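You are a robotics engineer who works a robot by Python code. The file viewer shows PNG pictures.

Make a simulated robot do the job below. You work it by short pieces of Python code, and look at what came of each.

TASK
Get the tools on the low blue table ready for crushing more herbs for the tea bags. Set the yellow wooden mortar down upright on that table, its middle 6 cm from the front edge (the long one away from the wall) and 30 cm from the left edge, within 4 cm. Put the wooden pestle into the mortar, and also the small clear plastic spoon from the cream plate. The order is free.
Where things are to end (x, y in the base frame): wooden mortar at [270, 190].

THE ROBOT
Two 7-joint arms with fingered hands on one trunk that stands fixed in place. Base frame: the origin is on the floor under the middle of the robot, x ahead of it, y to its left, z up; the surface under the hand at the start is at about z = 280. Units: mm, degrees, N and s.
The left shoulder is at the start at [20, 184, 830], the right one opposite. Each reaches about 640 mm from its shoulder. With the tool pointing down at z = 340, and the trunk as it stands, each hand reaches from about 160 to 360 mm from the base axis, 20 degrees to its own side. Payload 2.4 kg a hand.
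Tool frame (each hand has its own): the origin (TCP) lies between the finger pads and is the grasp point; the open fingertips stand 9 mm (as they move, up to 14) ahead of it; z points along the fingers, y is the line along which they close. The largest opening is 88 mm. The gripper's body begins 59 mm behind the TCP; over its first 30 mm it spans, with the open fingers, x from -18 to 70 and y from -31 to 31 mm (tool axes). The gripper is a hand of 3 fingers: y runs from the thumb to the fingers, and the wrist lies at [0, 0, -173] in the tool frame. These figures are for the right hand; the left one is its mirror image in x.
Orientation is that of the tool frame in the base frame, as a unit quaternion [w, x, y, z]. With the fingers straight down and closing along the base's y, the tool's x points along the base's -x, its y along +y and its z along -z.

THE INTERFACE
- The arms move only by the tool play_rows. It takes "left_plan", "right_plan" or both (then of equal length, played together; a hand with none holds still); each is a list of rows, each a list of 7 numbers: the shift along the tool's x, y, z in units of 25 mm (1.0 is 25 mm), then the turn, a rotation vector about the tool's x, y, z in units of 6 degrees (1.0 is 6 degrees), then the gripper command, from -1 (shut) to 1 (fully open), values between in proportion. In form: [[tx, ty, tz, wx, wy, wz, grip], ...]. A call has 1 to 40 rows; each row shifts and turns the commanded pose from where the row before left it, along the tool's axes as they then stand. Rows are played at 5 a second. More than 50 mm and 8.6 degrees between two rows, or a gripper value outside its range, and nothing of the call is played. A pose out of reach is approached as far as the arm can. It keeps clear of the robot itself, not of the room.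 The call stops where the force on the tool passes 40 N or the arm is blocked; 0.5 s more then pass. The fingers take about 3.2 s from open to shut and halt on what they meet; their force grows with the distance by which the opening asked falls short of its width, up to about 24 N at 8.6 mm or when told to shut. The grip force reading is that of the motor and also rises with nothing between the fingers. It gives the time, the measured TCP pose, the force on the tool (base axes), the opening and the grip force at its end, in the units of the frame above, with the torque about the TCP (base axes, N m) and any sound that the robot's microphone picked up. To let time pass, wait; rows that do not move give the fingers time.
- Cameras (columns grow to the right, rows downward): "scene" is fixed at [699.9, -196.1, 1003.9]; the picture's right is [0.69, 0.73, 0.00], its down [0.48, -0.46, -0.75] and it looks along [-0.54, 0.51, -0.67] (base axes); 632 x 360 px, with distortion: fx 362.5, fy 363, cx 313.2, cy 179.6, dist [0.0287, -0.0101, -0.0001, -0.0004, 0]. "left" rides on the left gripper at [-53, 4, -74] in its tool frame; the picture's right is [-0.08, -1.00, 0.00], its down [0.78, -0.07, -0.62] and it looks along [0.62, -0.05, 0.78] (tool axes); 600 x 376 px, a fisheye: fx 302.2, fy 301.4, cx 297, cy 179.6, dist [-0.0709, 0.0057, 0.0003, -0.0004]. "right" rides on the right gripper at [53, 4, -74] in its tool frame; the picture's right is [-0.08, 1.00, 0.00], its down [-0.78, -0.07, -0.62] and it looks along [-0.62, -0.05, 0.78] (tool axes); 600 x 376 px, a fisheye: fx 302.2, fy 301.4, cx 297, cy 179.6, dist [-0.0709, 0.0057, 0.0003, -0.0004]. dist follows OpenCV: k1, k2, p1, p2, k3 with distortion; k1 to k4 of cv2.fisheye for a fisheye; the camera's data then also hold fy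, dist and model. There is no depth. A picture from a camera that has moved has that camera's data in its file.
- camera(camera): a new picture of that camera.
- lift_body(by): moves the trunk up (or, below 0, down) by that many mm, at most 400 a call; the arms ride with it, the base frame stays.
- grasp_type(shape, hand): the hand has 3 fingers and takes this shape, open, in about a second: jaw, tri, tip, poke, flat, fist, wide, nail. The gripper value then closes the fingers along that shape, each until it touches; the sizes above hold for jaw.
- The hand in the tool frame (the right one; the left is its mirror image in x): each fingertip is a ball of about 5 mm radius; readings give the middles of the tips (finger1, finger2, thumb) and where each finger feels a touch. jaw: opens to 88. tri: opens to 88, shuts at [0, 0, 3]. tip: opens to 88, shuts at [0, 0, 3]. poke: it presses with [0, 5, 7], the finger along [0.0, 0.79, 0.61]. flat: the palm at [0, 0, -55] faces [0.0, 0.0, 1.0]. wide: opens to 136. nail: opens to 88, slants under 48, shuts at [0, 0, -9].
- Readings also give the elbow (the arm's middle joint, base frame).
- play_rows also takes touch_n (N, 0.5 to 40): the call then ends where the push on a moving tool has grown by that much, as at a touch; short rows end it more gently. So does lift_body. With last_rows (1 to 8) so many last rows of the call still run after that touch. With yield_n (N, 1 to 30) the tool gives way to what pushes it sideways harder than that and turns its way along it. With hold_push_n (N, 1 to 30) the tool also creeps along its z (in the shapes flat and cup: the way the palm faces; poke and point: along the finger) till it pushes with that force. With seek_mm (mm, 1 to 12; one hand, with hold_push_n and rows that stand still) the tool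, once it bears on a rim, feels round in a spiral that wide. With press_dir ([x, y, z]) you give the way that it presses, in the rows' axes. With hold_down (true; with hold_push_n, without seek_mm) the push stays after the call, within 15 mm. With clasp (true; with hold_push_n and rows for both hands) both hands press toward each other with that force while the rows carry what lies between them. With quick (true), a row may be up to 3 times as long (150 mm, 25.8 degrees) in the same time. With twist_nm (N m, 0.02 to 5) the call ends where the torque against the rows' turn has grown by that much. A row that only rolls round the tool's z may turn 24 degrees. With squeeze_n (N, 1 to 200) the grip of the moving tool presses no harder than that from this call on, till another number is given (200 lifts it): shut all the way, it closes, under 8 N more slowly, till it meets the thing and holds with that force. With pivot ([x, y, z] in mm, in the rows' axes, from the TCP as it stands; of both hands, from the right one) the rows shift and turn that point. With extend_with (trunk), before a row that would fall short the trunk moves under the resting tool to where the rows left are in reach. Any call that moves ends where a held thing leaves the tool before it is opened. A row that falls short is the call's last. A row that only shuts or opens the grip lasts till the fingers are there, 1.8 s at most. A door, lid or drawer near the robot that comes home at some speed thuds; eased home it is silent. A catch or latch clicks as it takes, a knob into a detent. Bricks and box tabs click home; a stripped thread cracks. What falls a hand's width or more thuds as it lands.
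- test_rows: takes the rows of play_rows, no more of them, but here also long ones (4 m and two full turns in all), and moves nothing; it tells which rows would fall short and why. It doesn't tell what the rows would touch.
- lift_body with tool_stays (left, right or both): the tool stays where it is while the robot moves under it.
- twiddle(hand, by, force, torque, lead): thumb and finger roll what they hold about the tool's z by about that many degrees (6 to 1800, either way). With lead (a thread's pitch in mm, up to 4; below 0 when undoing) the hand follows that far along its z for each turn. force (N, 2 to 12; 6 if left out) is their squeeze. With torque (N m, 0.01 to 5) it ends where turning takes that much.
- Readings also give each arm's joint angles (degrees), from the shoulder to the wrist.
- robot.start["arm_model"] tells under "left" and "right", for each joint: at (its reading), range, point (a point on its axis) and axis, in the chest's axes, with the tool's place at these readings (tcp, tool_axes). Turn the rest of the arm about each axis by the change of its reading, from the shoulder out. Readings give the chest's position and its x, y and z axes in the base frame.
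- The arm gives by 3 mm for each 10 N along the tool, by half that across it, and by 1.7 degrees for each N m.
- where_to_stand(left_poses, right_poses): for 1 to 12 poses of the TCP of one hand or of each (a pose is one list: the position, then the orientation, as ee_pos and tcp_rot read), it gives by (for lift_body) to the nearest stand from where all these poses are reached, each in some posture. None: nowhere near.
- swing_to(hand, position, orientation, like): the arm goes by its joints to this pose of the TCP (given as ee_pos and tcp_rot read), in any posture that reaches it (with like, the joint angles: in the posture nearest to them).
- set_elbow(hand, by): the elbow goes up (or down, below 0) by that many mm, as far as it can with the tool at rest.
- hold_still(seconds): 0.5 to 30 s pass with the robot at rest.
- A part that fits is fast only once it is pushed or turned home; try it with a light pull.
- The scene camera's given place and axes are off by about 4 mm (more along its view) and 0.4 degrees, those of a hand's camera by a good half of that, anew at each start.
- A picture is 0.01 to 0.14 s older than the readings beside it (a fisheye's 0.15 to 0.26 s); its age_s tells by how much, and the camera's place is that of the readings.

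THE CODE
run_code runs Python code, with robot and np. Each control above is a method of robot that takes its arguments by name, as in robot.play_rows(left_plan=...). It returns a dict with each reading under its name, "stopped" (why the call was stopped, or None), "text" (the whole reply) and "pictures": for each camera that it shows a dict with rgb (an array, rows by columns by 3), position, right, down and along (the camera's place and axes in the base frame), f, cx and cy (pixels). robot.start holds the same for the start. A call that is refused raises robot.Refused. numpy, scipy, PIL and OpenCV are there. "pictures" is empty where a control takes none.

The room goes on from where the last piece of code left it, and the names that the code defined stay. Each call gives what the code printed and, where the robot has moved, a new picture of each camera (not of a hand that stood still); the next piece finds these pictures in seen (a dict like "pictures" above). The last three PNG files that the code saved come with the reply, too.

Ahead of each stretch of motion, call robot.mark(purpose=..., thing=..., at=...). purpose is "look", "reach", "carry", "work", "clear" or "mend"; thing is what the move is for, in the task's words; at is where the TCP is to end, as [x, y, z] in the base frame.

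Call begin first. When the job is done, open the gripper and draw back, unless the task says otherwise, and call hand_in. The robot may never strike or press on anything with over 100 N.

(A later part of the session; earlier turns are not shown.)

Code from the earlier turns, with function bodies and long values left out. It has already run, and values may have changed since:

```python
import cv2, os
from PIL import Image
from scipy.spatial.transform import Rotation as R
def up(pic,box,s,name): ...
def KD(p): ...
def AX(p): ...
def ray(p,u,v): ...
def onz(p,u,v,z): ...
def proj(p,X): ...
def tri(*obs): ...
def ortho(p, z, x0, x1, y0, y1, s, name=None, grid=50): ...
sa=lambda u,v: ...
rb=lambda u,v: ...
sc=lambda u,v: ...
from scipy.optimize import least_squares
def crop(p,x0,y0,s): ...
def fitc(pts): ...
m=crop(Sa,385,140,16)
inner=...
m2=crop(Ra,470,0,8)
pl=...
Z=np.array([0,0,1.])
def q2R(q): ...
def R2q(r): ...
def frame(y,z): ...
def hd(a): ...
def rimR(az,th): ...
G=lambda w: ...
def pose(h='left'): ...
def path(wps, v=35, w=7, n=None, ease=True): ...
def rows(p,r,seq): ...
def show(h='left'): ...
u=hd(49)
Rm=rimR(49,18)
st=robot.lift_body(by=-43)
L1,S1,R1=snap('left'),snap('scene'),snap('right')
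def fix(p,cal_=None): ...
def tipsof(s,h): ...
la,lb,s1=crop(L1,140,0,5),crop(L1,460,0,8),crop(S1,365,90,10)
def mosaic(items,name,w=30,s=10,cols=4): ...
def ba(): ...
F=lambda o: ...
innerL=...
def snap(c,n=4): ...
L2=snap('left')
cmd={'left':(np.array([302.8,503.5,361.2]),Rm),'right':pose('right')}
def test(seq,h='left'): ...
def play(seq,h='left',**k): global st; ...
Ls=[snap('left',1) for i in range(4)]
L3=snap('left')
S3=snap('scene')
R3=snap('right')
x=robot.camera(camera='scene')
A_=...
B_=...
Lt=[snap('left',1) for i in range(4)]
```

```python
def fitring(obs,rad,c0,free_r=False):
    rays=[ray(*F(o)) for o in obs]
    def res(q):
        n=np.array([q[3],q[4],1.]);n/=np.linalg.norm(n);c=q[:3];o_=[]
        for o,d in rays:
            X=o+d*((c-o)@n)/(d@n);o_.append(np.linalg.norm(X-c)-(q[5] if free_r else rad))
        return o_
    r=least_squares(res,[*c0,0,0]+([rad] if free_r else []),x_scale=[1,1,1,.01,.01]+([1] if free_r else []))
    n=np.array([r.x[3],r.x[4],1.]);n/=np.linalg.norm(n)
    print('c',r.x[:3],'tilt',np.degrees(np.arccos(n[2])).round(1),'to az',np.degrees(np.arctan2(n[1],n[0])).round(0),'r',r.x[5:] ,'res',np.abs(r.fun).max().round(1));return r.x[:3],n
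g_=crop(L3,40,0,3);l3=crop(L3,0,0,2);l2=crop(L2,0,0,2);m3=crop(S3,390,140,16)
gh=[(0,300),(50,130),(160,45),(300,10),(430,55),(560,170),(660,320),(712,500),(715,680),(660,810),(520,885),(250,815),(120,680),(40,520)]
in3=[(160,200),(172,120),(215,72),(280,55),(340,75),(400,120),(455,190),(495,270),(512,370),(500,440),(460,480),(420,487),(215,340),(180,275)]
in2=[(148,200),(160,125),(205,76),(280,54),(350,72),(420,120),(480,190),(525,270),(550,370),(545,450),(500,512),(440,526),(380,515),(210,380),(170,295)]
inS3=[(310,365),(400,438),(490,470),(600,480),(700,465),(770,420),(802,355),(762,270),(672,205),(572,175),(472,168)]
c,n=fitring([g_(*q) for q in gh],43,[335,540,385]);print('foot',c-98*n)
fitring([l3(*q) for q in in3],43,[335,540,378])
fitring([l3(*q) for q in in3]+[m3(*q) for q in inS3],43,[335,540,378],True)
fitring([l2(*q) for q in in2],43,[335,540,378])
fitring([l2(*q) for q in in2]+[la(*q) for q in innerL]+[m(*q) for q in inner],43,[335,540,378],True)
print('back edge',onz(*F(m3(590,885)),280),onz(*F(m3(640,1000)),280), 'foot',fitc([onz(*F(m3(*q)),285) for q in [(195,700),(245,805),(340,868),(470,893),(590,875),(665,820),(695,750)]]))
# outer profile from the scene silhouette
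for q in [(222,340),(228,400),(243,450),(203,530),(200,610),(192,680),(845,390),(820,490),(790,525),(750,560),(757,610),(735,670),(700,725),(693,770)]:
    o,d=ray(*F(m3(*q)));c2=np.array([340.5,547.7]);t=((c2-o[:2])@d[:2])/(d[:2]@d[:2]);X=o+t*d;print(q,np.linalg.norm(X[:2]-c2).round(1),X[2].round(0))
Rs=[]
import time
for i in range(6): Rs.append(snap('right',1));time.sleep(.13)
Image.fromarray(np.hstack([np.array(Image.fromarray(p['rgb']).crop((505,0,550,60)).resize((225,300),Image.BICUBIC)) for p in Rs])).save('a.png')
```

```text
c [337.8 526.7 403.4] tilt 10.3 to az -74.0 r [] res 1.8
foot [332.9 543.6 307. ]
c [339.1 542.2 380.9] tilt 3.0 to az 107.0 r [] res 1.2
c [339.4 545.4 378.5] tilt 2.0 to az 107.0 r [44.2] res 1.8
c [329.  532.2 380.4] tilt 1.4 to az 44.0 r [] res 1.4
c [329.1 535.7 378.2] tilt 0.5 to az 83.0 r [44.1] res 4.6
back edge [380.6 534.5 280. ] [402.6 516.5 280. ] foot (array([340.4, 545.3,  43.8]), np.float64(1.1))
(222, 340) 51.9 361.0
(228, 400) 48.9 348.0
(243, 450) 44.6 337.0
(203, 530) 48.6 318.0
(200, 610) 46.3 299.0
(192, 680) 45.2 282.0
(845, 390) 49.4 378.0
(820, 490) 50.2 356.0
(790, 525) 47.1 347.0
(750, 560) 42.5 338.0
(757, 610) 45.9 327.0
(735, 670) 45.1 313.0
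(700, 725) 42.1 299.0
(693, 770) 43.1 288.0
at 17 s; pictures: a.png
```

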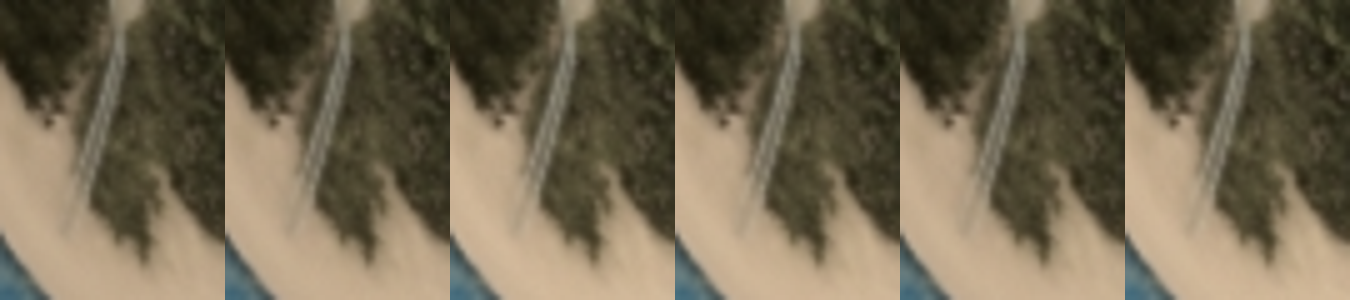

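```python
def rel(X,c,n):
    d=X-c;h=d@n;return np.c_[np.linalg.norm(d-np.outer(h,n),axis=1),h]
T3=tipsof(st,'left')
print('now',rel(T3,np.array([339.8,545.3,378.3]),Z))
print('ghost',rel(T3,c,n))
T2=np.array([302.5,503.3,360.4])+q2R([0.055,0.346,0.925,0.148]).apply(st['left_fingertips'])
print('first, at 18 mm',rel(T2,np.array([329.2,535.5,378.3]),Z))
def circ(c,n,r_,k=80):
    n=np.array(n,float);a_=np.cross(n,[1,0,0]);a_/=np.linalg.norm(a_);b_=np.cross(n,a_);t=np.linspace(0,2*np.pi,k)
    return np.array(c)+r_*(np.outer(np.cos(t),a_)+np.outer(np.sin(t),b_))
def over(p,curves,box,s_,name,pts=()):
    im=np.array(Image.fromarray(p['rgb']).crop(box).resize(((box[2]-box[0])*s_,(box[3]-box[1])*s_),Image.BICUBIC))
    cols=[(255,0,0),(0,255,0),(0,80,255),(255,0,255),(0,255,255),(255,255,255)]
    for i,cv in enumerate(curves):
        uv=(proj(fix(p),cv)-box[:2]+.5)*s_;cv2.polylines(im,[uv.round().astype(np.int32)],False,cols[i%6],1)
    for X in pts:
        uv=(proj(fix(p),X)[0]-box[:2]+.5)*s_;cv2.drawMarker(im,tuple(int(x) for x in uv.round()),(255,0,0),0,10,1)
    Image.fromarray(im).save(name)
def mort(c,n): return [circ(c,n,43.5),circ(c-9*n,n,52.5),circ(c-40*n,n,43.5),circ(c-60*n,n,47.5),circ(c-92*n,n,44)]
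over(L3,mort(np.array([339.8,545.3,378.3]),Z),(40,0,480,330),3,'a.png')
over(L3,mort(c,n),(40,0,480,330),3,'b.png')
print('plate',fitc([onz(*F(sc(*q)),303) for q in pl]),fitc([onz(*F(m2(*q)),303) for q in [(18,10),(60,160),(135,295),(260,435),(370,500),(480,520),(590,495),(680,425),(730,345)]]))
print([onz(*F(l2(*q)),300) for q in [(757,0),(738,120),(745,260),(1050,540)]])
print('leaf',tri(F(l2(800,150)),F(la(1180,155))),tri(F(l2(838,52)),F((L1,388,3))))
```

```text
now [[ 35.7 -10.3]
 [ 33.7 -10.4]
 [ 61.9 -19.8]]
ghost [[ 22.7 -33.1]
 [ 23.7 -35.5]
 [ 50.7 -40.9]]
first, at 18 mm [[ 28.6 -17.3]
 [ 27.  -17.4]
 [ 55.  -26.2]]
plate (array([244.3, 385.6, 115.9]), np.float64(1.9)) (array([239.8, 387.2, 117.7]), np.float64(1.0))
[array([331.1, 460. , 300. ]), array([309.1, 478.9, 300. ]), array([277.9, 495.1, 300. ]), array([132.1, 431.8, 300. ])]
leaf (array([297.6, 470.2, 302.9]), [0.8, 0.8]) (array([311.1, 451.7, 287.4]), [1.6, 1.6])
at 17 s; pictures: a.png, b.png
```

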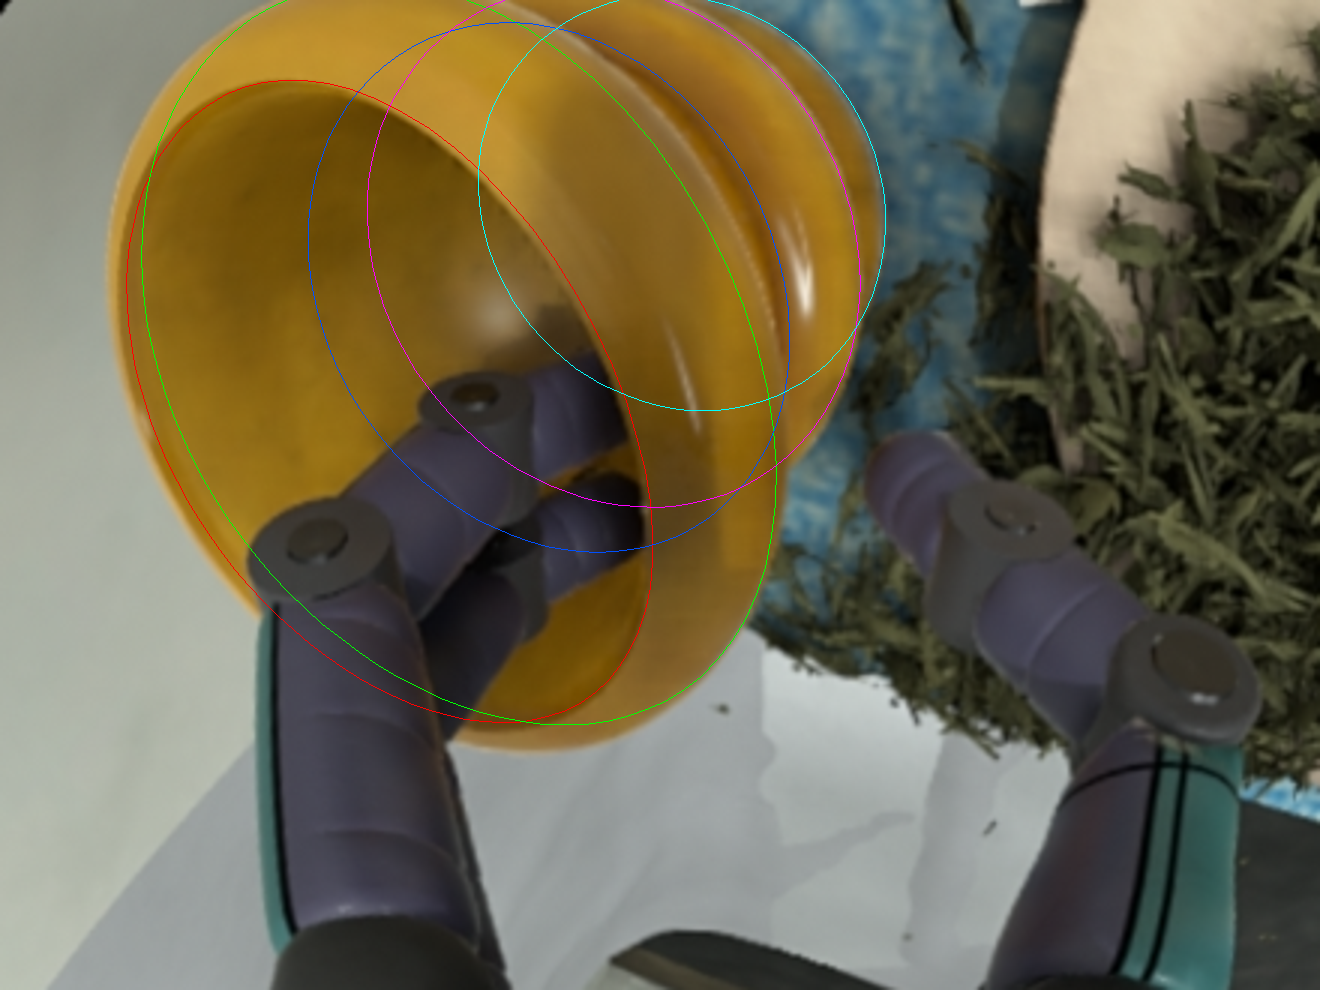

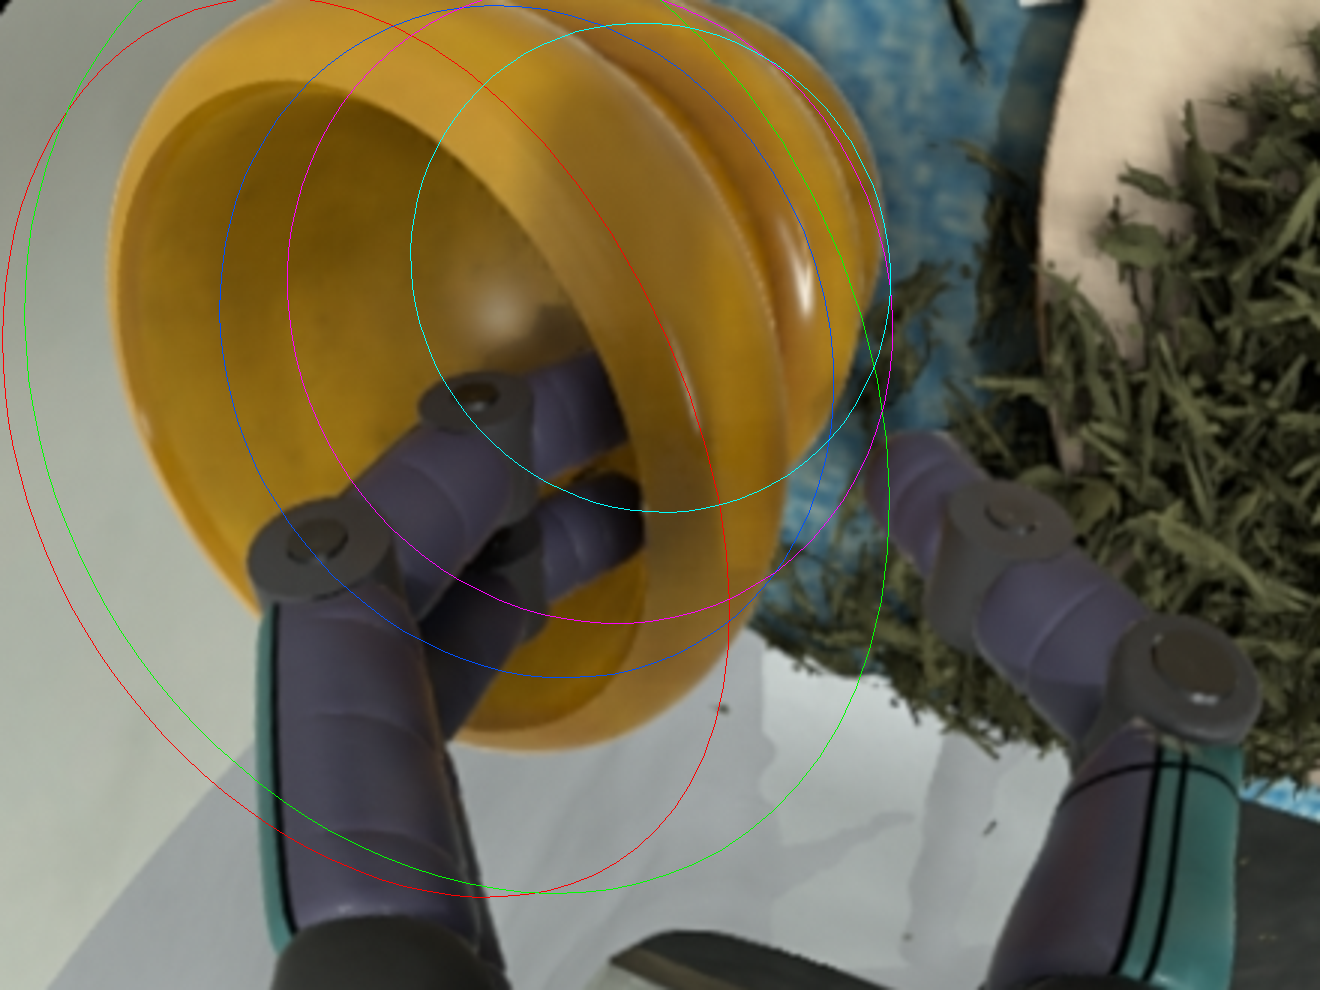

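```python
mc1=np.array([339.8,545.3,0]);Rm2=rimR(49,19.5);gp=mc1-44*u+361.5*Z
robot.mark(purpose='mend',thing='wooden mortar',at=gp.tolist())
seq=path([(*cmd['left'],G(22)),(gp,Rm2,G(22))],n=3)
t_=test(seq);print(t_)
if 'every row' in t_:
    play(seq,touch_n=4)
    if not st['stopped']:
        play([(*cmd['left'],-1)]*4,squeeze_n=5)
        L4=snap('left',1);over(L4,mort(mc1+378.3*Z,Z),(40,0,480,330),3,'a.png')
```

```text
every row is in reach
left fingertips at the last pose, as now bent (base frame): [[327.0, 520.0, 363.0], [315.0, 530.0, 363.0], [301.0, 502.0, 353.0]]
stopped None
clock: 18.1
left_ee_pos: [308.9, 510.3, 360.2]
left_tcp_rot: [0.059, 0.346, 0.923, 0.16]
left_ft_force: [-0.2, -0.6, -0.6]
left_ft_torque: [0.0, 0.02, 0.01]
left_gripper_width: 21.0
left_grip_force: 0.0
left_shape: jaw
left_fingertips: [[-7.3, 16.0, 4.3], [7.3, 16.1, 4.5], [0.2, -16.1, 3.1]]
left_joint angles: [54.9, 36.9, -9.4, 19.0, 45.3, -27.8, -11.4]
left_elbow: [159.7, 330.4, 657.1]
left joints allow a turn about the tool's z of: [170.0, -180.0]
trunk travel left (down, up): [-1.0, 829.0]
stops so far: 1, the hardest at 79 N
stopped None
clock: 20.0
left_ee_pos: [308.9, 510.4, 360.2]
left_tcp_rot: [0.06, 0.346, 0.923, 0.16]
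left_ft_force: [1.3, 0.8, 0.1]
left_mean force: [0.26, 0.27, 0.02]
left_ft_torque: [-0.01, 0.01, 0.05]
left_gripper_width: 5.6
left_grip_force: 4.4
left_shape: jaw
left_fingertips: [[-7.3, 8.4, 4.1], [8.5, 9.1, 3.7], [-0.6, -7.9, 3.8]]
left_touch: [[-7.7, 4.8, 2.5], [8.6, 5.9, 3.5], [0.8, -4.8, 3.1]]
left_joint angles: [54.9, 36.9, -9.4, 19.1, 45.3, -27.8, -11.4]
left_elbow: [159.7, 330.4, 657.1]
left joints allow a turn about the tool's z of: [170.0, -180.0]
trunk travel left (down, up): [-1.0, 829.0]
stops so far: 1, the hardest at 79 N
at 20 s; pictures: scene, left, a.png
```

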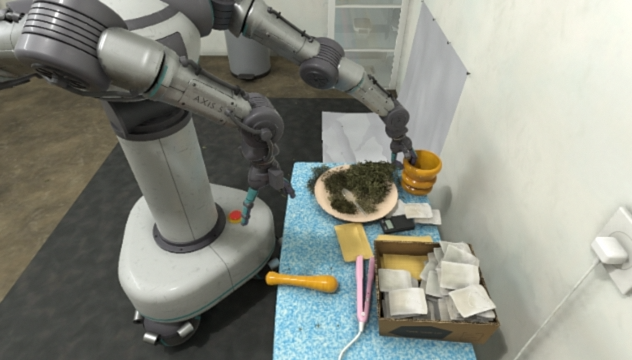

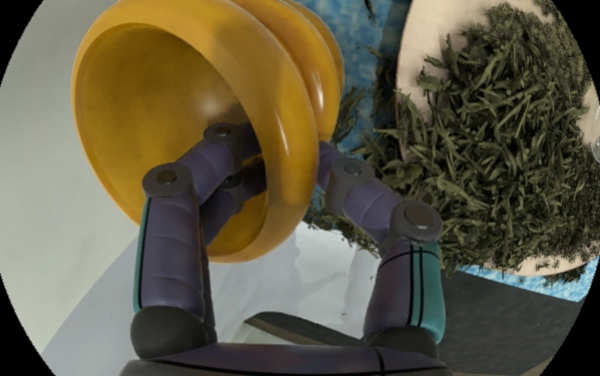

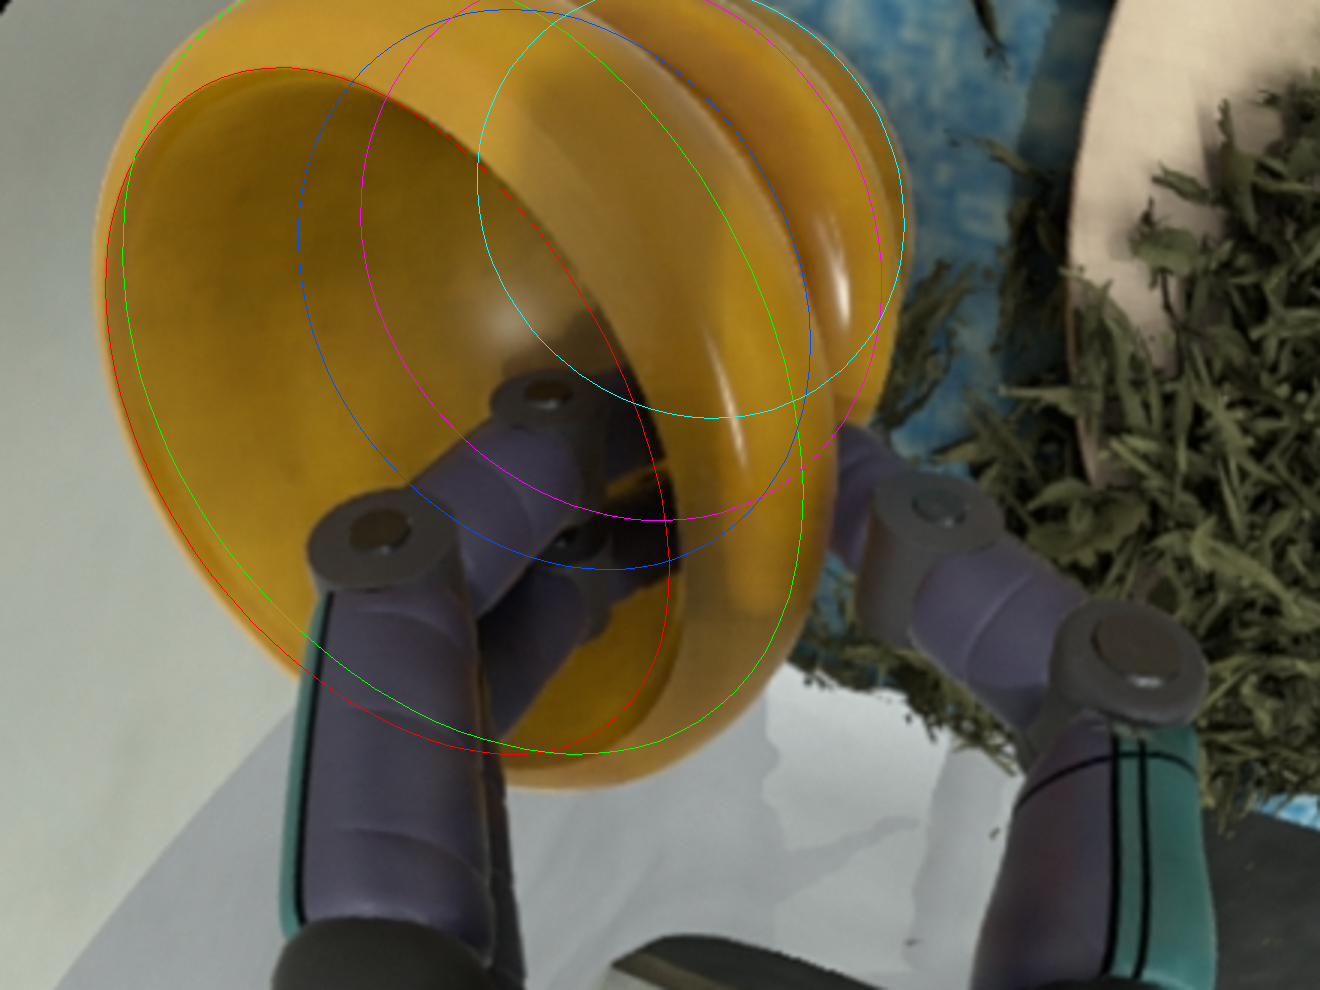

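```python
robot.mark(purpose='carry',thing='wooden mortar',at=[235,163,361])
p,r=cmd['left']
seq=[(p,r,-1)]*2+[(p+dz*Z,r,-1) for dz in (2,6,12,20,30,38)]
play(seq,squeeze_n=18)
L5=snap('left',1);S5=snap('scene',1)
dp=pose()[0]-np.array([308.9,510.4,360.2])
over(L5,mort(mc1+378.3*Z+dp,Z),(40,0,480,330),3,'a.png');over(S5,mort(mc1+378.3*Z+dp,Z),(365,110,465,210),10,'b.png')
```

```text
stopped None
clock: 22.0
left_ee_pos: [308.9, 512.5, 400.0]
left_tcp_rot: [0.059, 0.346, 0.923, 0.158]
left_ft_force: [0.2, 0.2, -2.3]
left_ft_torque: [-0.06, 0.03, 0.02]
left_gripper_width: 5.5
left_grip_force: 18.1
left_shape: jaw
left_fingertips: [[-7.3, 8.4, 4.1], [8.1, 8.8, 5.8], [-0.1, -5.3, 0.2]]
left_touch: [[-9.0, 6.3, 3.1], [8.0, 7.8, 4.0], [0.3, -4.0, 2.0]]
left_joint angles: [77.9, 40.3, -9.0, 47.5, 43.0, -17.9, -25.9]
left_elbow: [190.8, 339.6, 724.1]
left joints allow a turn about the tool's z of: [210.0, -210.0]
trunk travel left (down, up): [-1.0, 829.0]
stops so far: 1, the hardest at 79 N
at 22 s; pictures: scene, left, a.png, b.png
```

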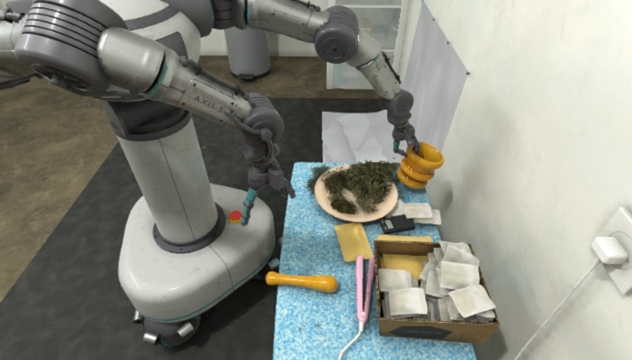

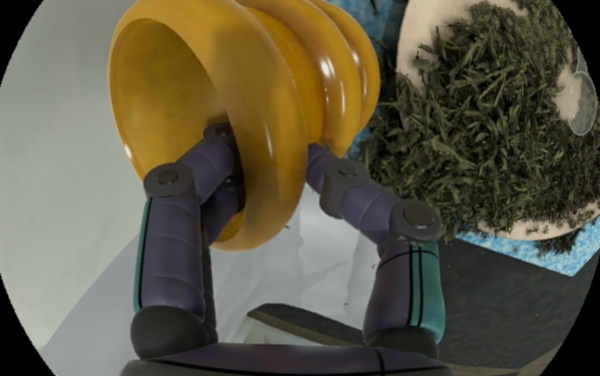

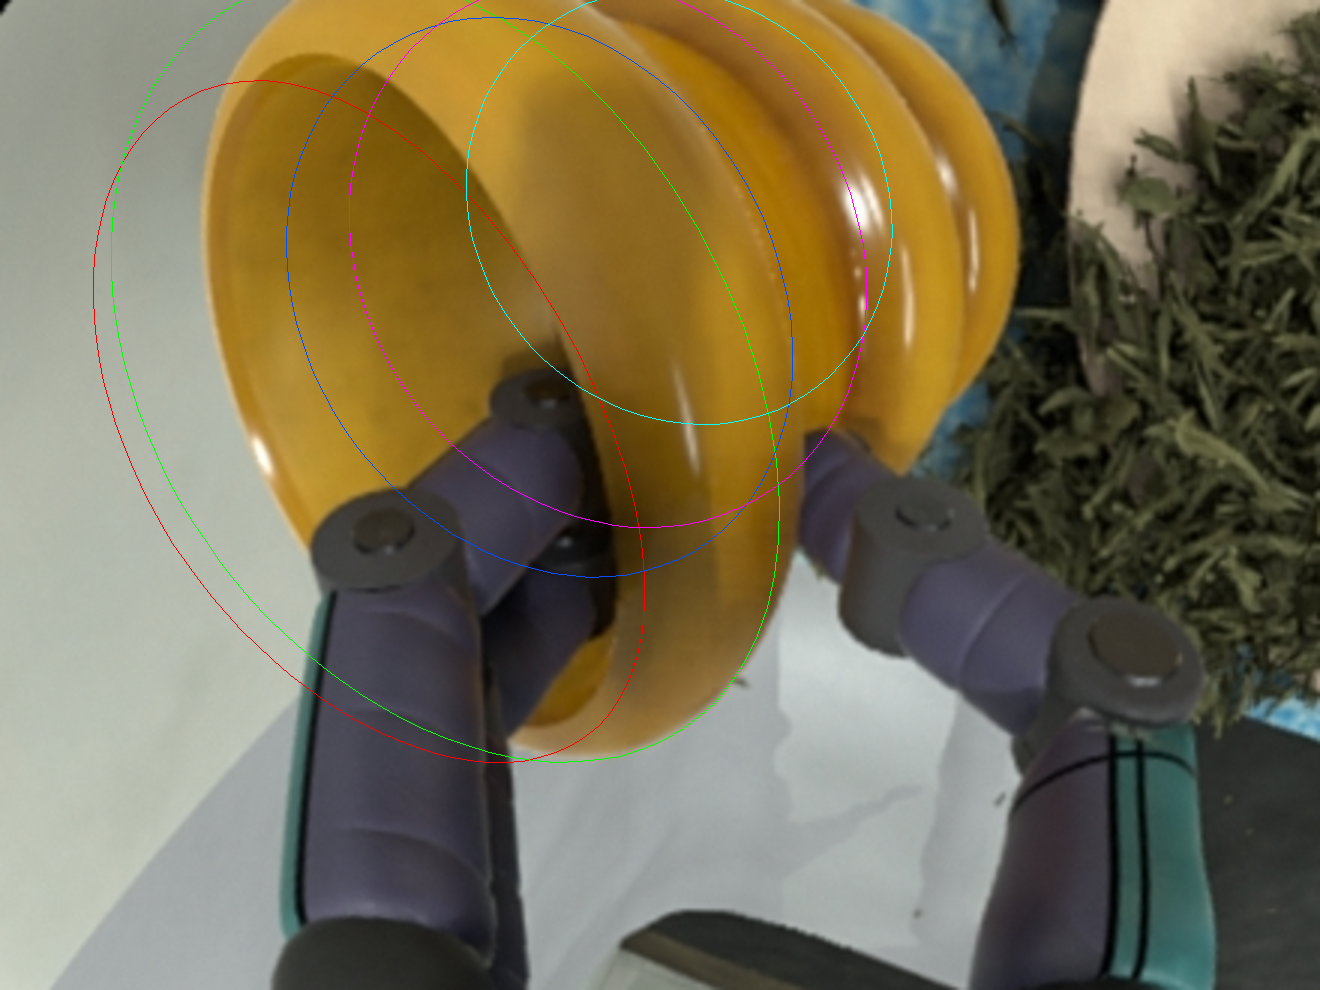

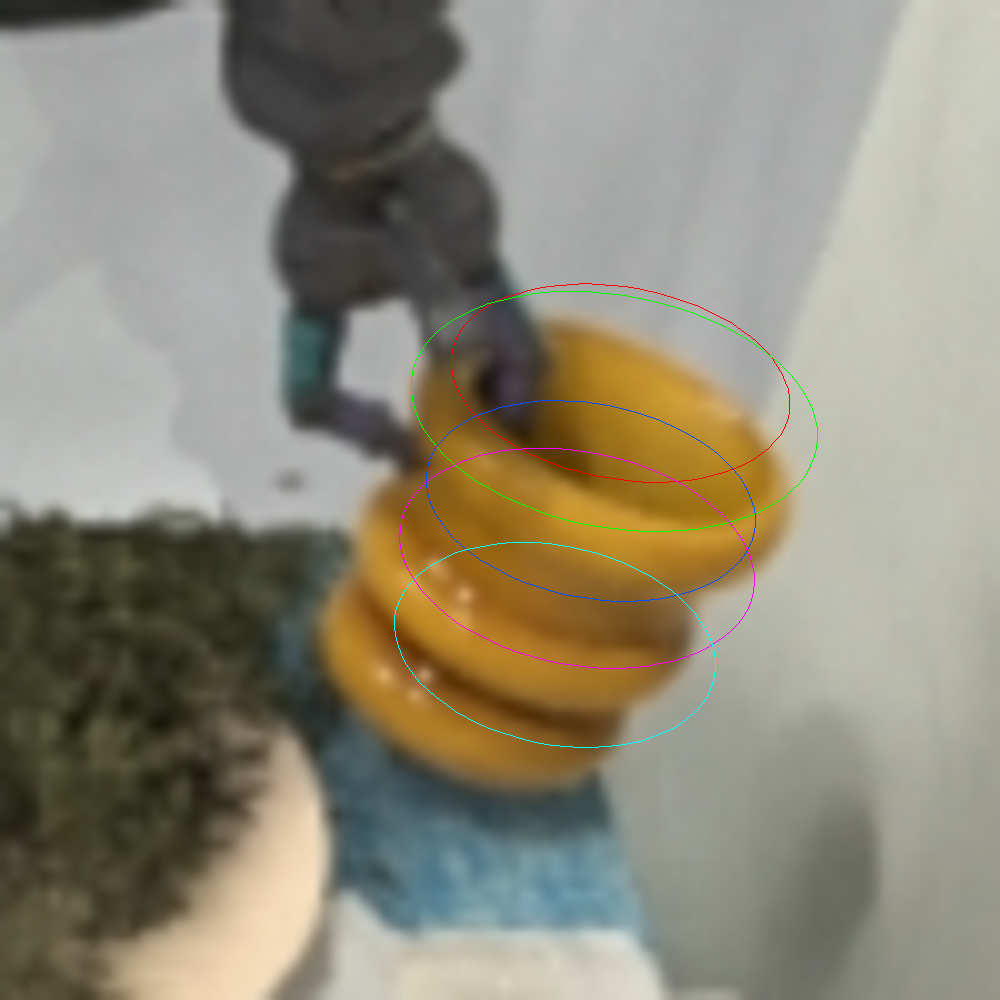

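```python
tgt=np.array([269,190,0.]);az=22;u2=hd(az);Rd=rimR(az,19.5)
endp=tgt-46*u2+360.5*Z
robot.mark(purpose='carry',thing='wooden mortar',at=endp.tolist())
p,r=cmd['left']
hov=endp+20*u2+50*Z
seq=path([(p,r,-1),(p+np.array([-3,-6,50]),r,-1),(np.array([295,450,475.]),rimR(45,19.5),-1),(np.array([255,250,470.]),rimR(27,19.5),-1),(hov+np.array([1,8,30]),Rd,-1),(hov,Rd,-1)],v=24)
t_=test(seq);print(len(seq),t_)
if 'every row' in t_:
    play(seq)
    L6=snap('left',1);S6=snap('scene',1)
    up(L6,(40,0,480,330),3,'a.png');up(S6,(250,170,360,280),9,'b.png')
```

```text
20 every row is in reach
left fingertips at the last pose, as now bent (base frame): [[256.0, 177.0, 410.0], [250.0, 192.0, 409.0], [239.0, 179.0, 407.0]]
stopped None
clock: 26.5
left_ee_pos: [243.4, 180.4, 409.2]
left_tcp_rot: [0.094, 0.551, 0.817, 0.139]
left_ft_force: [-0.2, 0.8, -2.8]
left_ft_torque: [-0.04, 0.08, 0.0]
left_gripper_width: 4.1
left_grip_force: 17.6
left_shape: jaw
left_fingertips: [[-7.3, 8.4, 4.1], [8.0, 9.0, 3.9], [0.0, -7.6, 2.5]]
left_touch: [[-7.9, 7.0, 2.1], [7.7, 5.5, 4.6], [-0.3, -4.0, 2.7]]
left_joint angles: [88.4, 23.0, 23.3, 119.7, 25.5, 54.8, -24.8]
left_elbow: [245.0, 268.8, 755.8]
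left joints allow a turn about the tool's z of: [210.0, -280.0]
trunk travel left (down, up): [-1.0, 829.0]
stops so far: 1, the hardest at 79 N
at 26 s; pictures: scene, left, a.png, b.png
```

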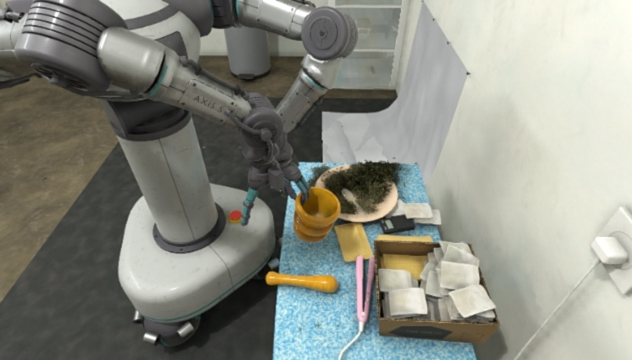

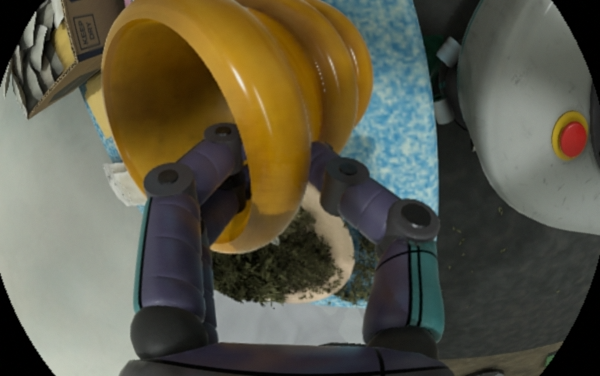

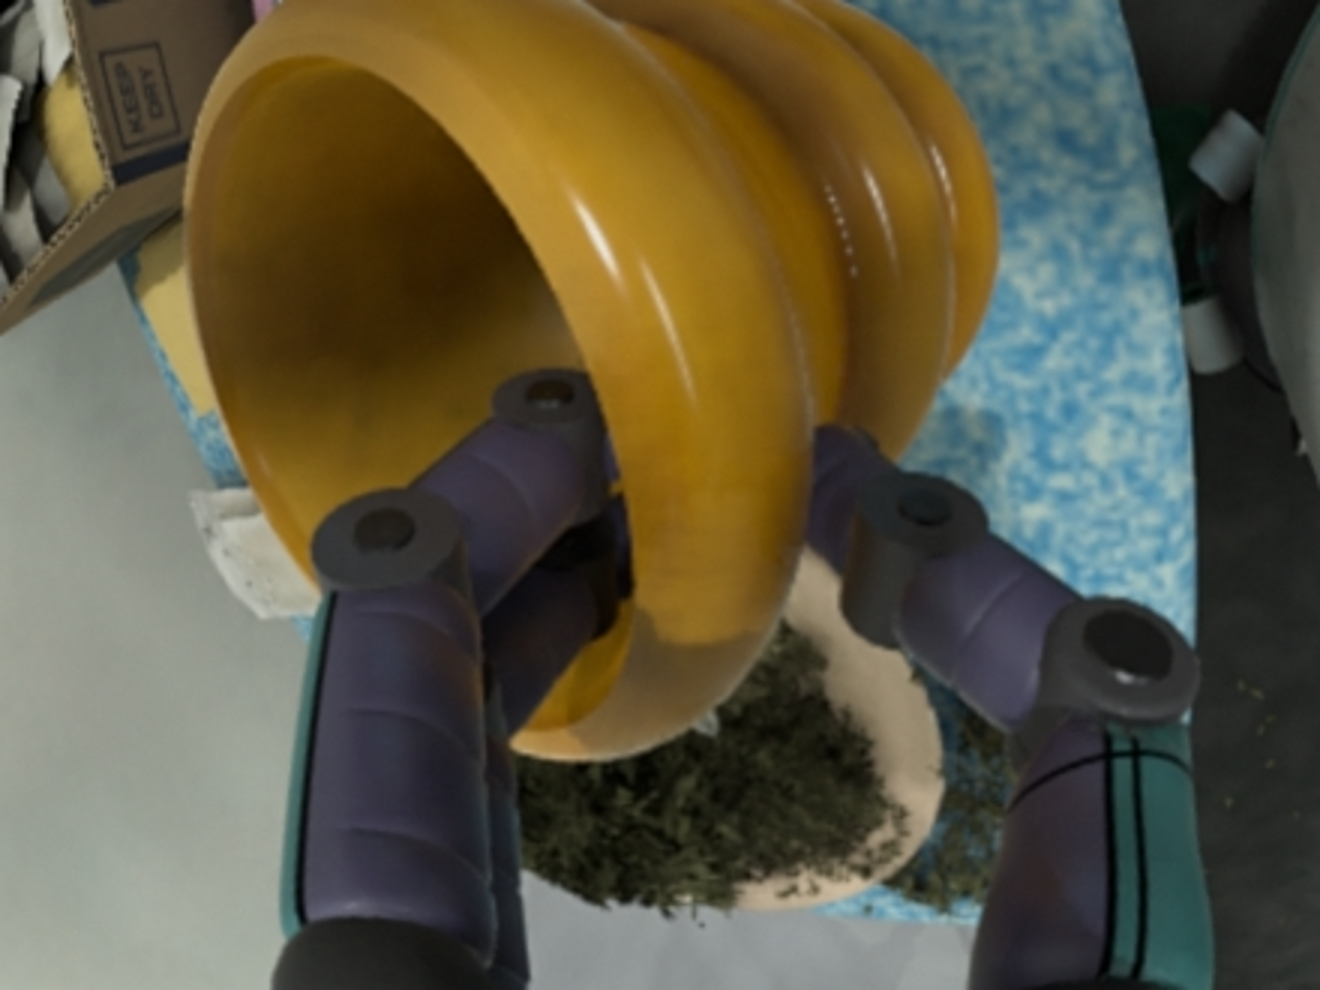

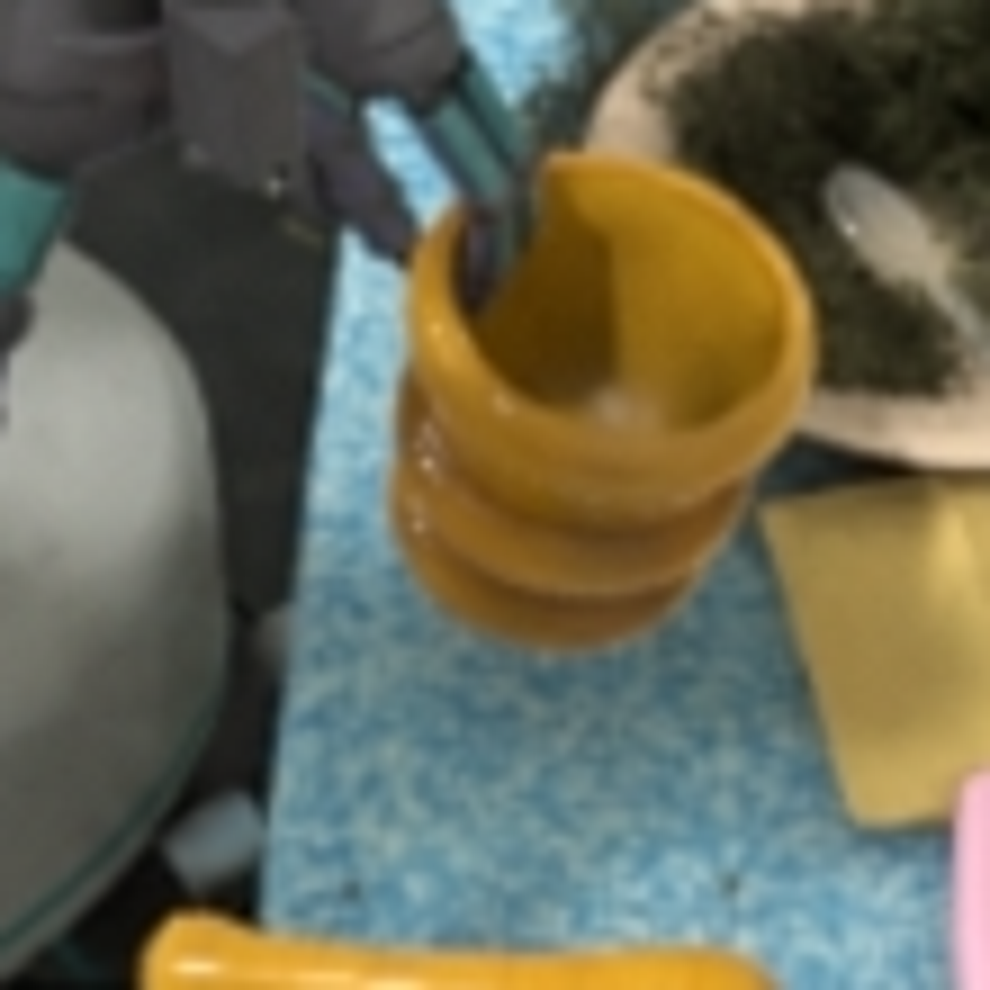

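```python
l6=crop(L6,40,0,3);s6=crop(S6,250,170,9)
o6=[l6(*q) for q in [(200,250),(212,150),(250,82),(310,57),(380,80),(450,140),(510,215),(570,320),(610,430),(632,560),(625,665),(590,715),(540,730),(270,500),(222,380)]]
os6=[s6(*q) for q in [(455,270),(470,330),(520,385),(600,422),(680,432),(745,400),(782,320),(755,245),(690,190),(620,163),(560,162)]]
fitring(o6,43.7,[290,200,415])
c6,n6=fitring(o6+os6,43.7,[290,200,415],True)
print('foot',c6-98*n6)
over(L6,mort(c6,n6),(40,0,480,330),3,'a.png');over(S6,mort(c6,n6),(250,170,360,280),9,'b.png')
```

```text
c [286.3 199.4 418. ] tilt 13.8 to az 24.0 r [] res 0.4
c [286.2 200.3 417.6] tilt 13.2 to az 27.0 r [43.3] res 2.2
foot [266.2 190.2 322.2]
at 26 s; pictures: a.png, b.png
```

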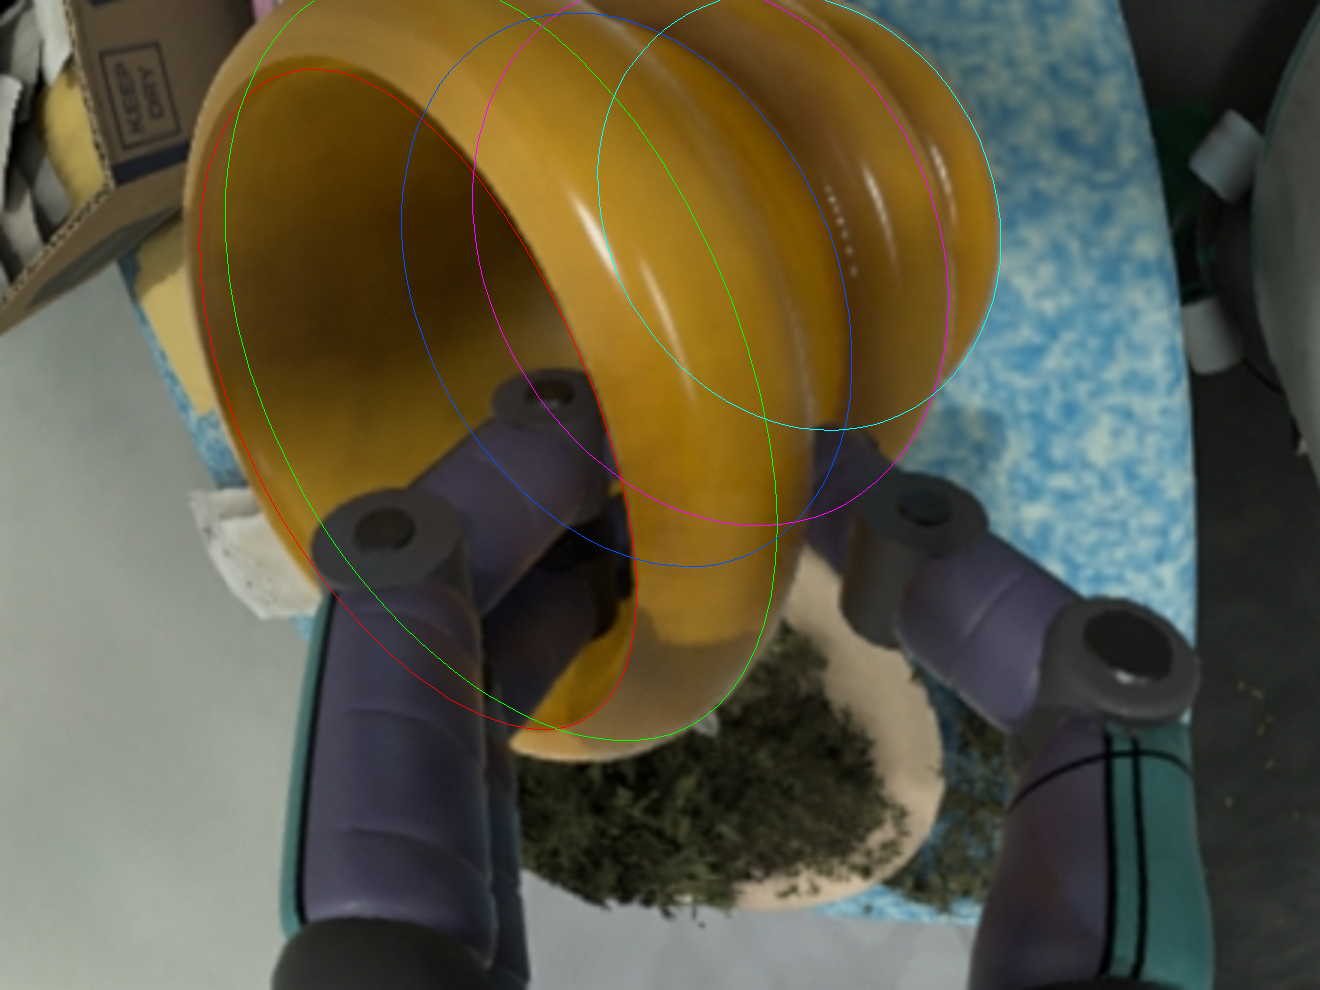

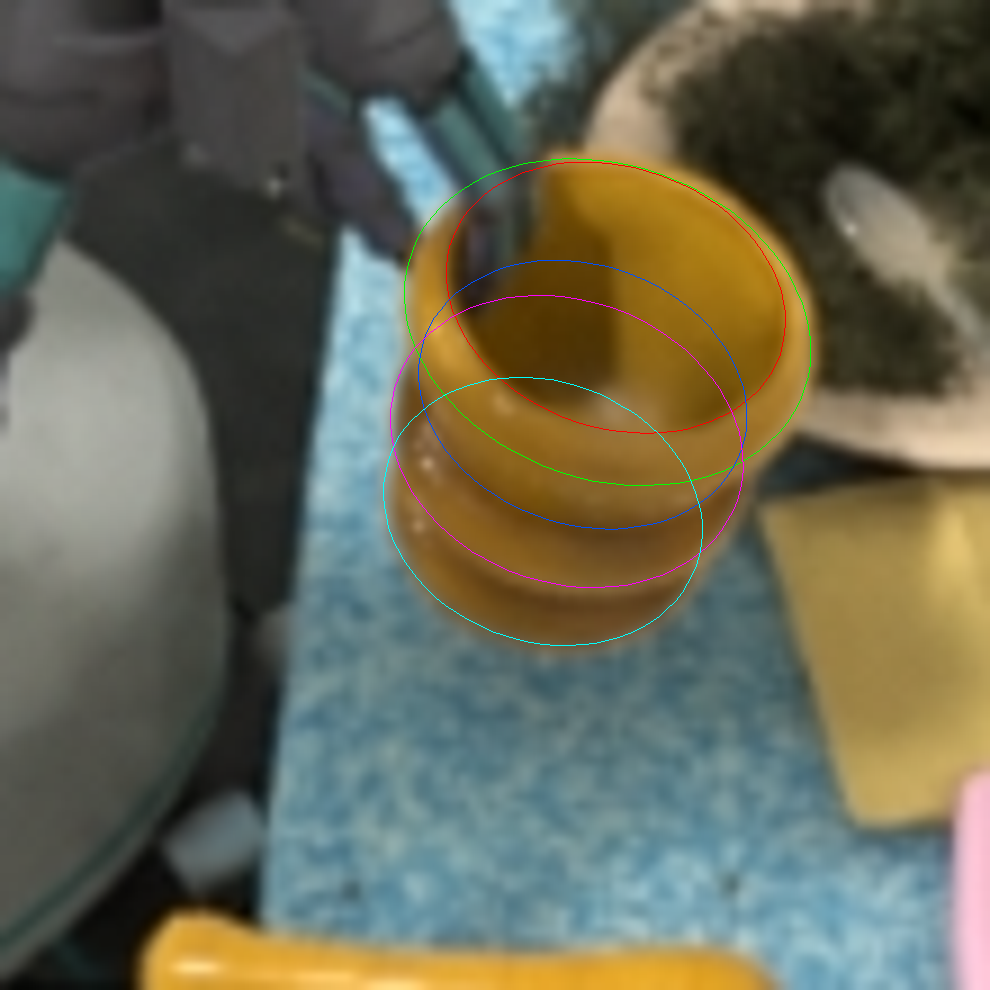

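```python
p,r=cmd['left'];pm,_=pose()
foot6=c6-98*n6
ax=np.cross(n6,Z);dR=R.from_rotvec(ax/np.linalg.norm(ax)*np.radians(13.3))
p_end=tgt+280*Z+dR.apply(pm-foot6)+(p-pm);r_end=dR*r
print(p_end)
robot.mark(purpose='carry',thing='wooden mortar',at=p_end.tolist())
seq=path([(p,r,-1),(p_end+12*Z,r_end,-1)],v=12,w=4)
seq2=[(p_end+dz*Z,r_end,-1) for dz in (9,6,4,2.5,1,0,-1,-2,-3,-4,-5)]
t_=test(seq+seq2);print(t_)
if 'every row' in t_:
    play(seq)
    if not st['stopped']: play(seq2,touch_n=4)
    L7=snap('left',1);S7=snap('scene',1)
    over(L7,mort(tgt+378.3*Z,Z),(40,0,480,330),3,'a.png');over(S7,mort(tgt+378.3*Z,Z),(250,170,360,280),9,'b.png')
```

```text
[230.4 171.4 360.3]
every row is in reach
left fingertips at the last pose, as now bent (base frame): [[242.0, 168.0, 357.0], [236.0, 183.0, 357.0], [225.0, 170.0, 350.0]]
stopped None
clock: 28.0
left_ee_pos: [230.4, 172.4, 372.6]
left_tcp_rot: [0.149, 0.538, 0.795, 0.236]
left_ft_force: [-0.1, 0.5, -2.3]
left_ft_torque: [-0.02, 0.12, -0.02]
left_gripper_width: 4.1
left_grip_force: 17.8
left_shape: jaw
left_fingertips: [[-7.3, 8.4, 4.1], [8.2, 7.7, 3.5], [0.0, -7.6, 2.5]]
left_touch: [[-8.7, 6.4, 2.5], [7.6, 6.2, 4.1], [0.2, -4.0, 2.9]]
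left_joint angles: [71.8, 15.2, 24.6, 111.2, 17.2, 74.4, -15.6]
left_elbow: [233.7, 238.6, 693.3]
left joints allow a turn about the tool's z of: [200.0, -280.0]
trunk travel left (down, up): [-1.0, 829.0]
stops so far: 1, the hardest at 79 N
stopped stopped in row 8 (left hand): the force on the tool changed by as much as was asked; the commanded pose now lies on the row's line, as far along as the tool got
clock: 30.1
left_ee_pos: [229.1, 172.2, 361.0]
left_tcp_rot: [0.151, 0.538, 0.795, 0.238]
left_ft_force: [0.0, 0.2, -2.1]
left_ft_torque: [-0.06, 0.11, 0.03]
left_gripper_width: 4.0
left_grip_force: 18.3
left_shape: jaw
left_fingertips: [[-7.3, 8.4, 4.1], [8.2, 7.7, 3.5], [0.0, -7.6, 2.5]]
left_touch: [[-8.0, 6.6, 3.0], [8.3, 6.0, 3.2], [-0.7, -5.7, 3.1]]
left_joint angles: [69.4, 14.3, 24.5, 107.8, 16.4, 73.7, -15.1]
left_elbow: [231.4, 234.1, 681.4]
left joints allow a turn about the tool's z of: [200.0, -280.0]
trunk travel left (down, up): [-2.0, 828.0]
stops so far: 1, the hardest at 79 N
stopped in row 8 (left hand): the force on the tool changed by as much as was asked; the commanded pose now lies on the row's line, as far along as the tool got
at 30 s; pictures: scene, left, a.png, b.png
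```

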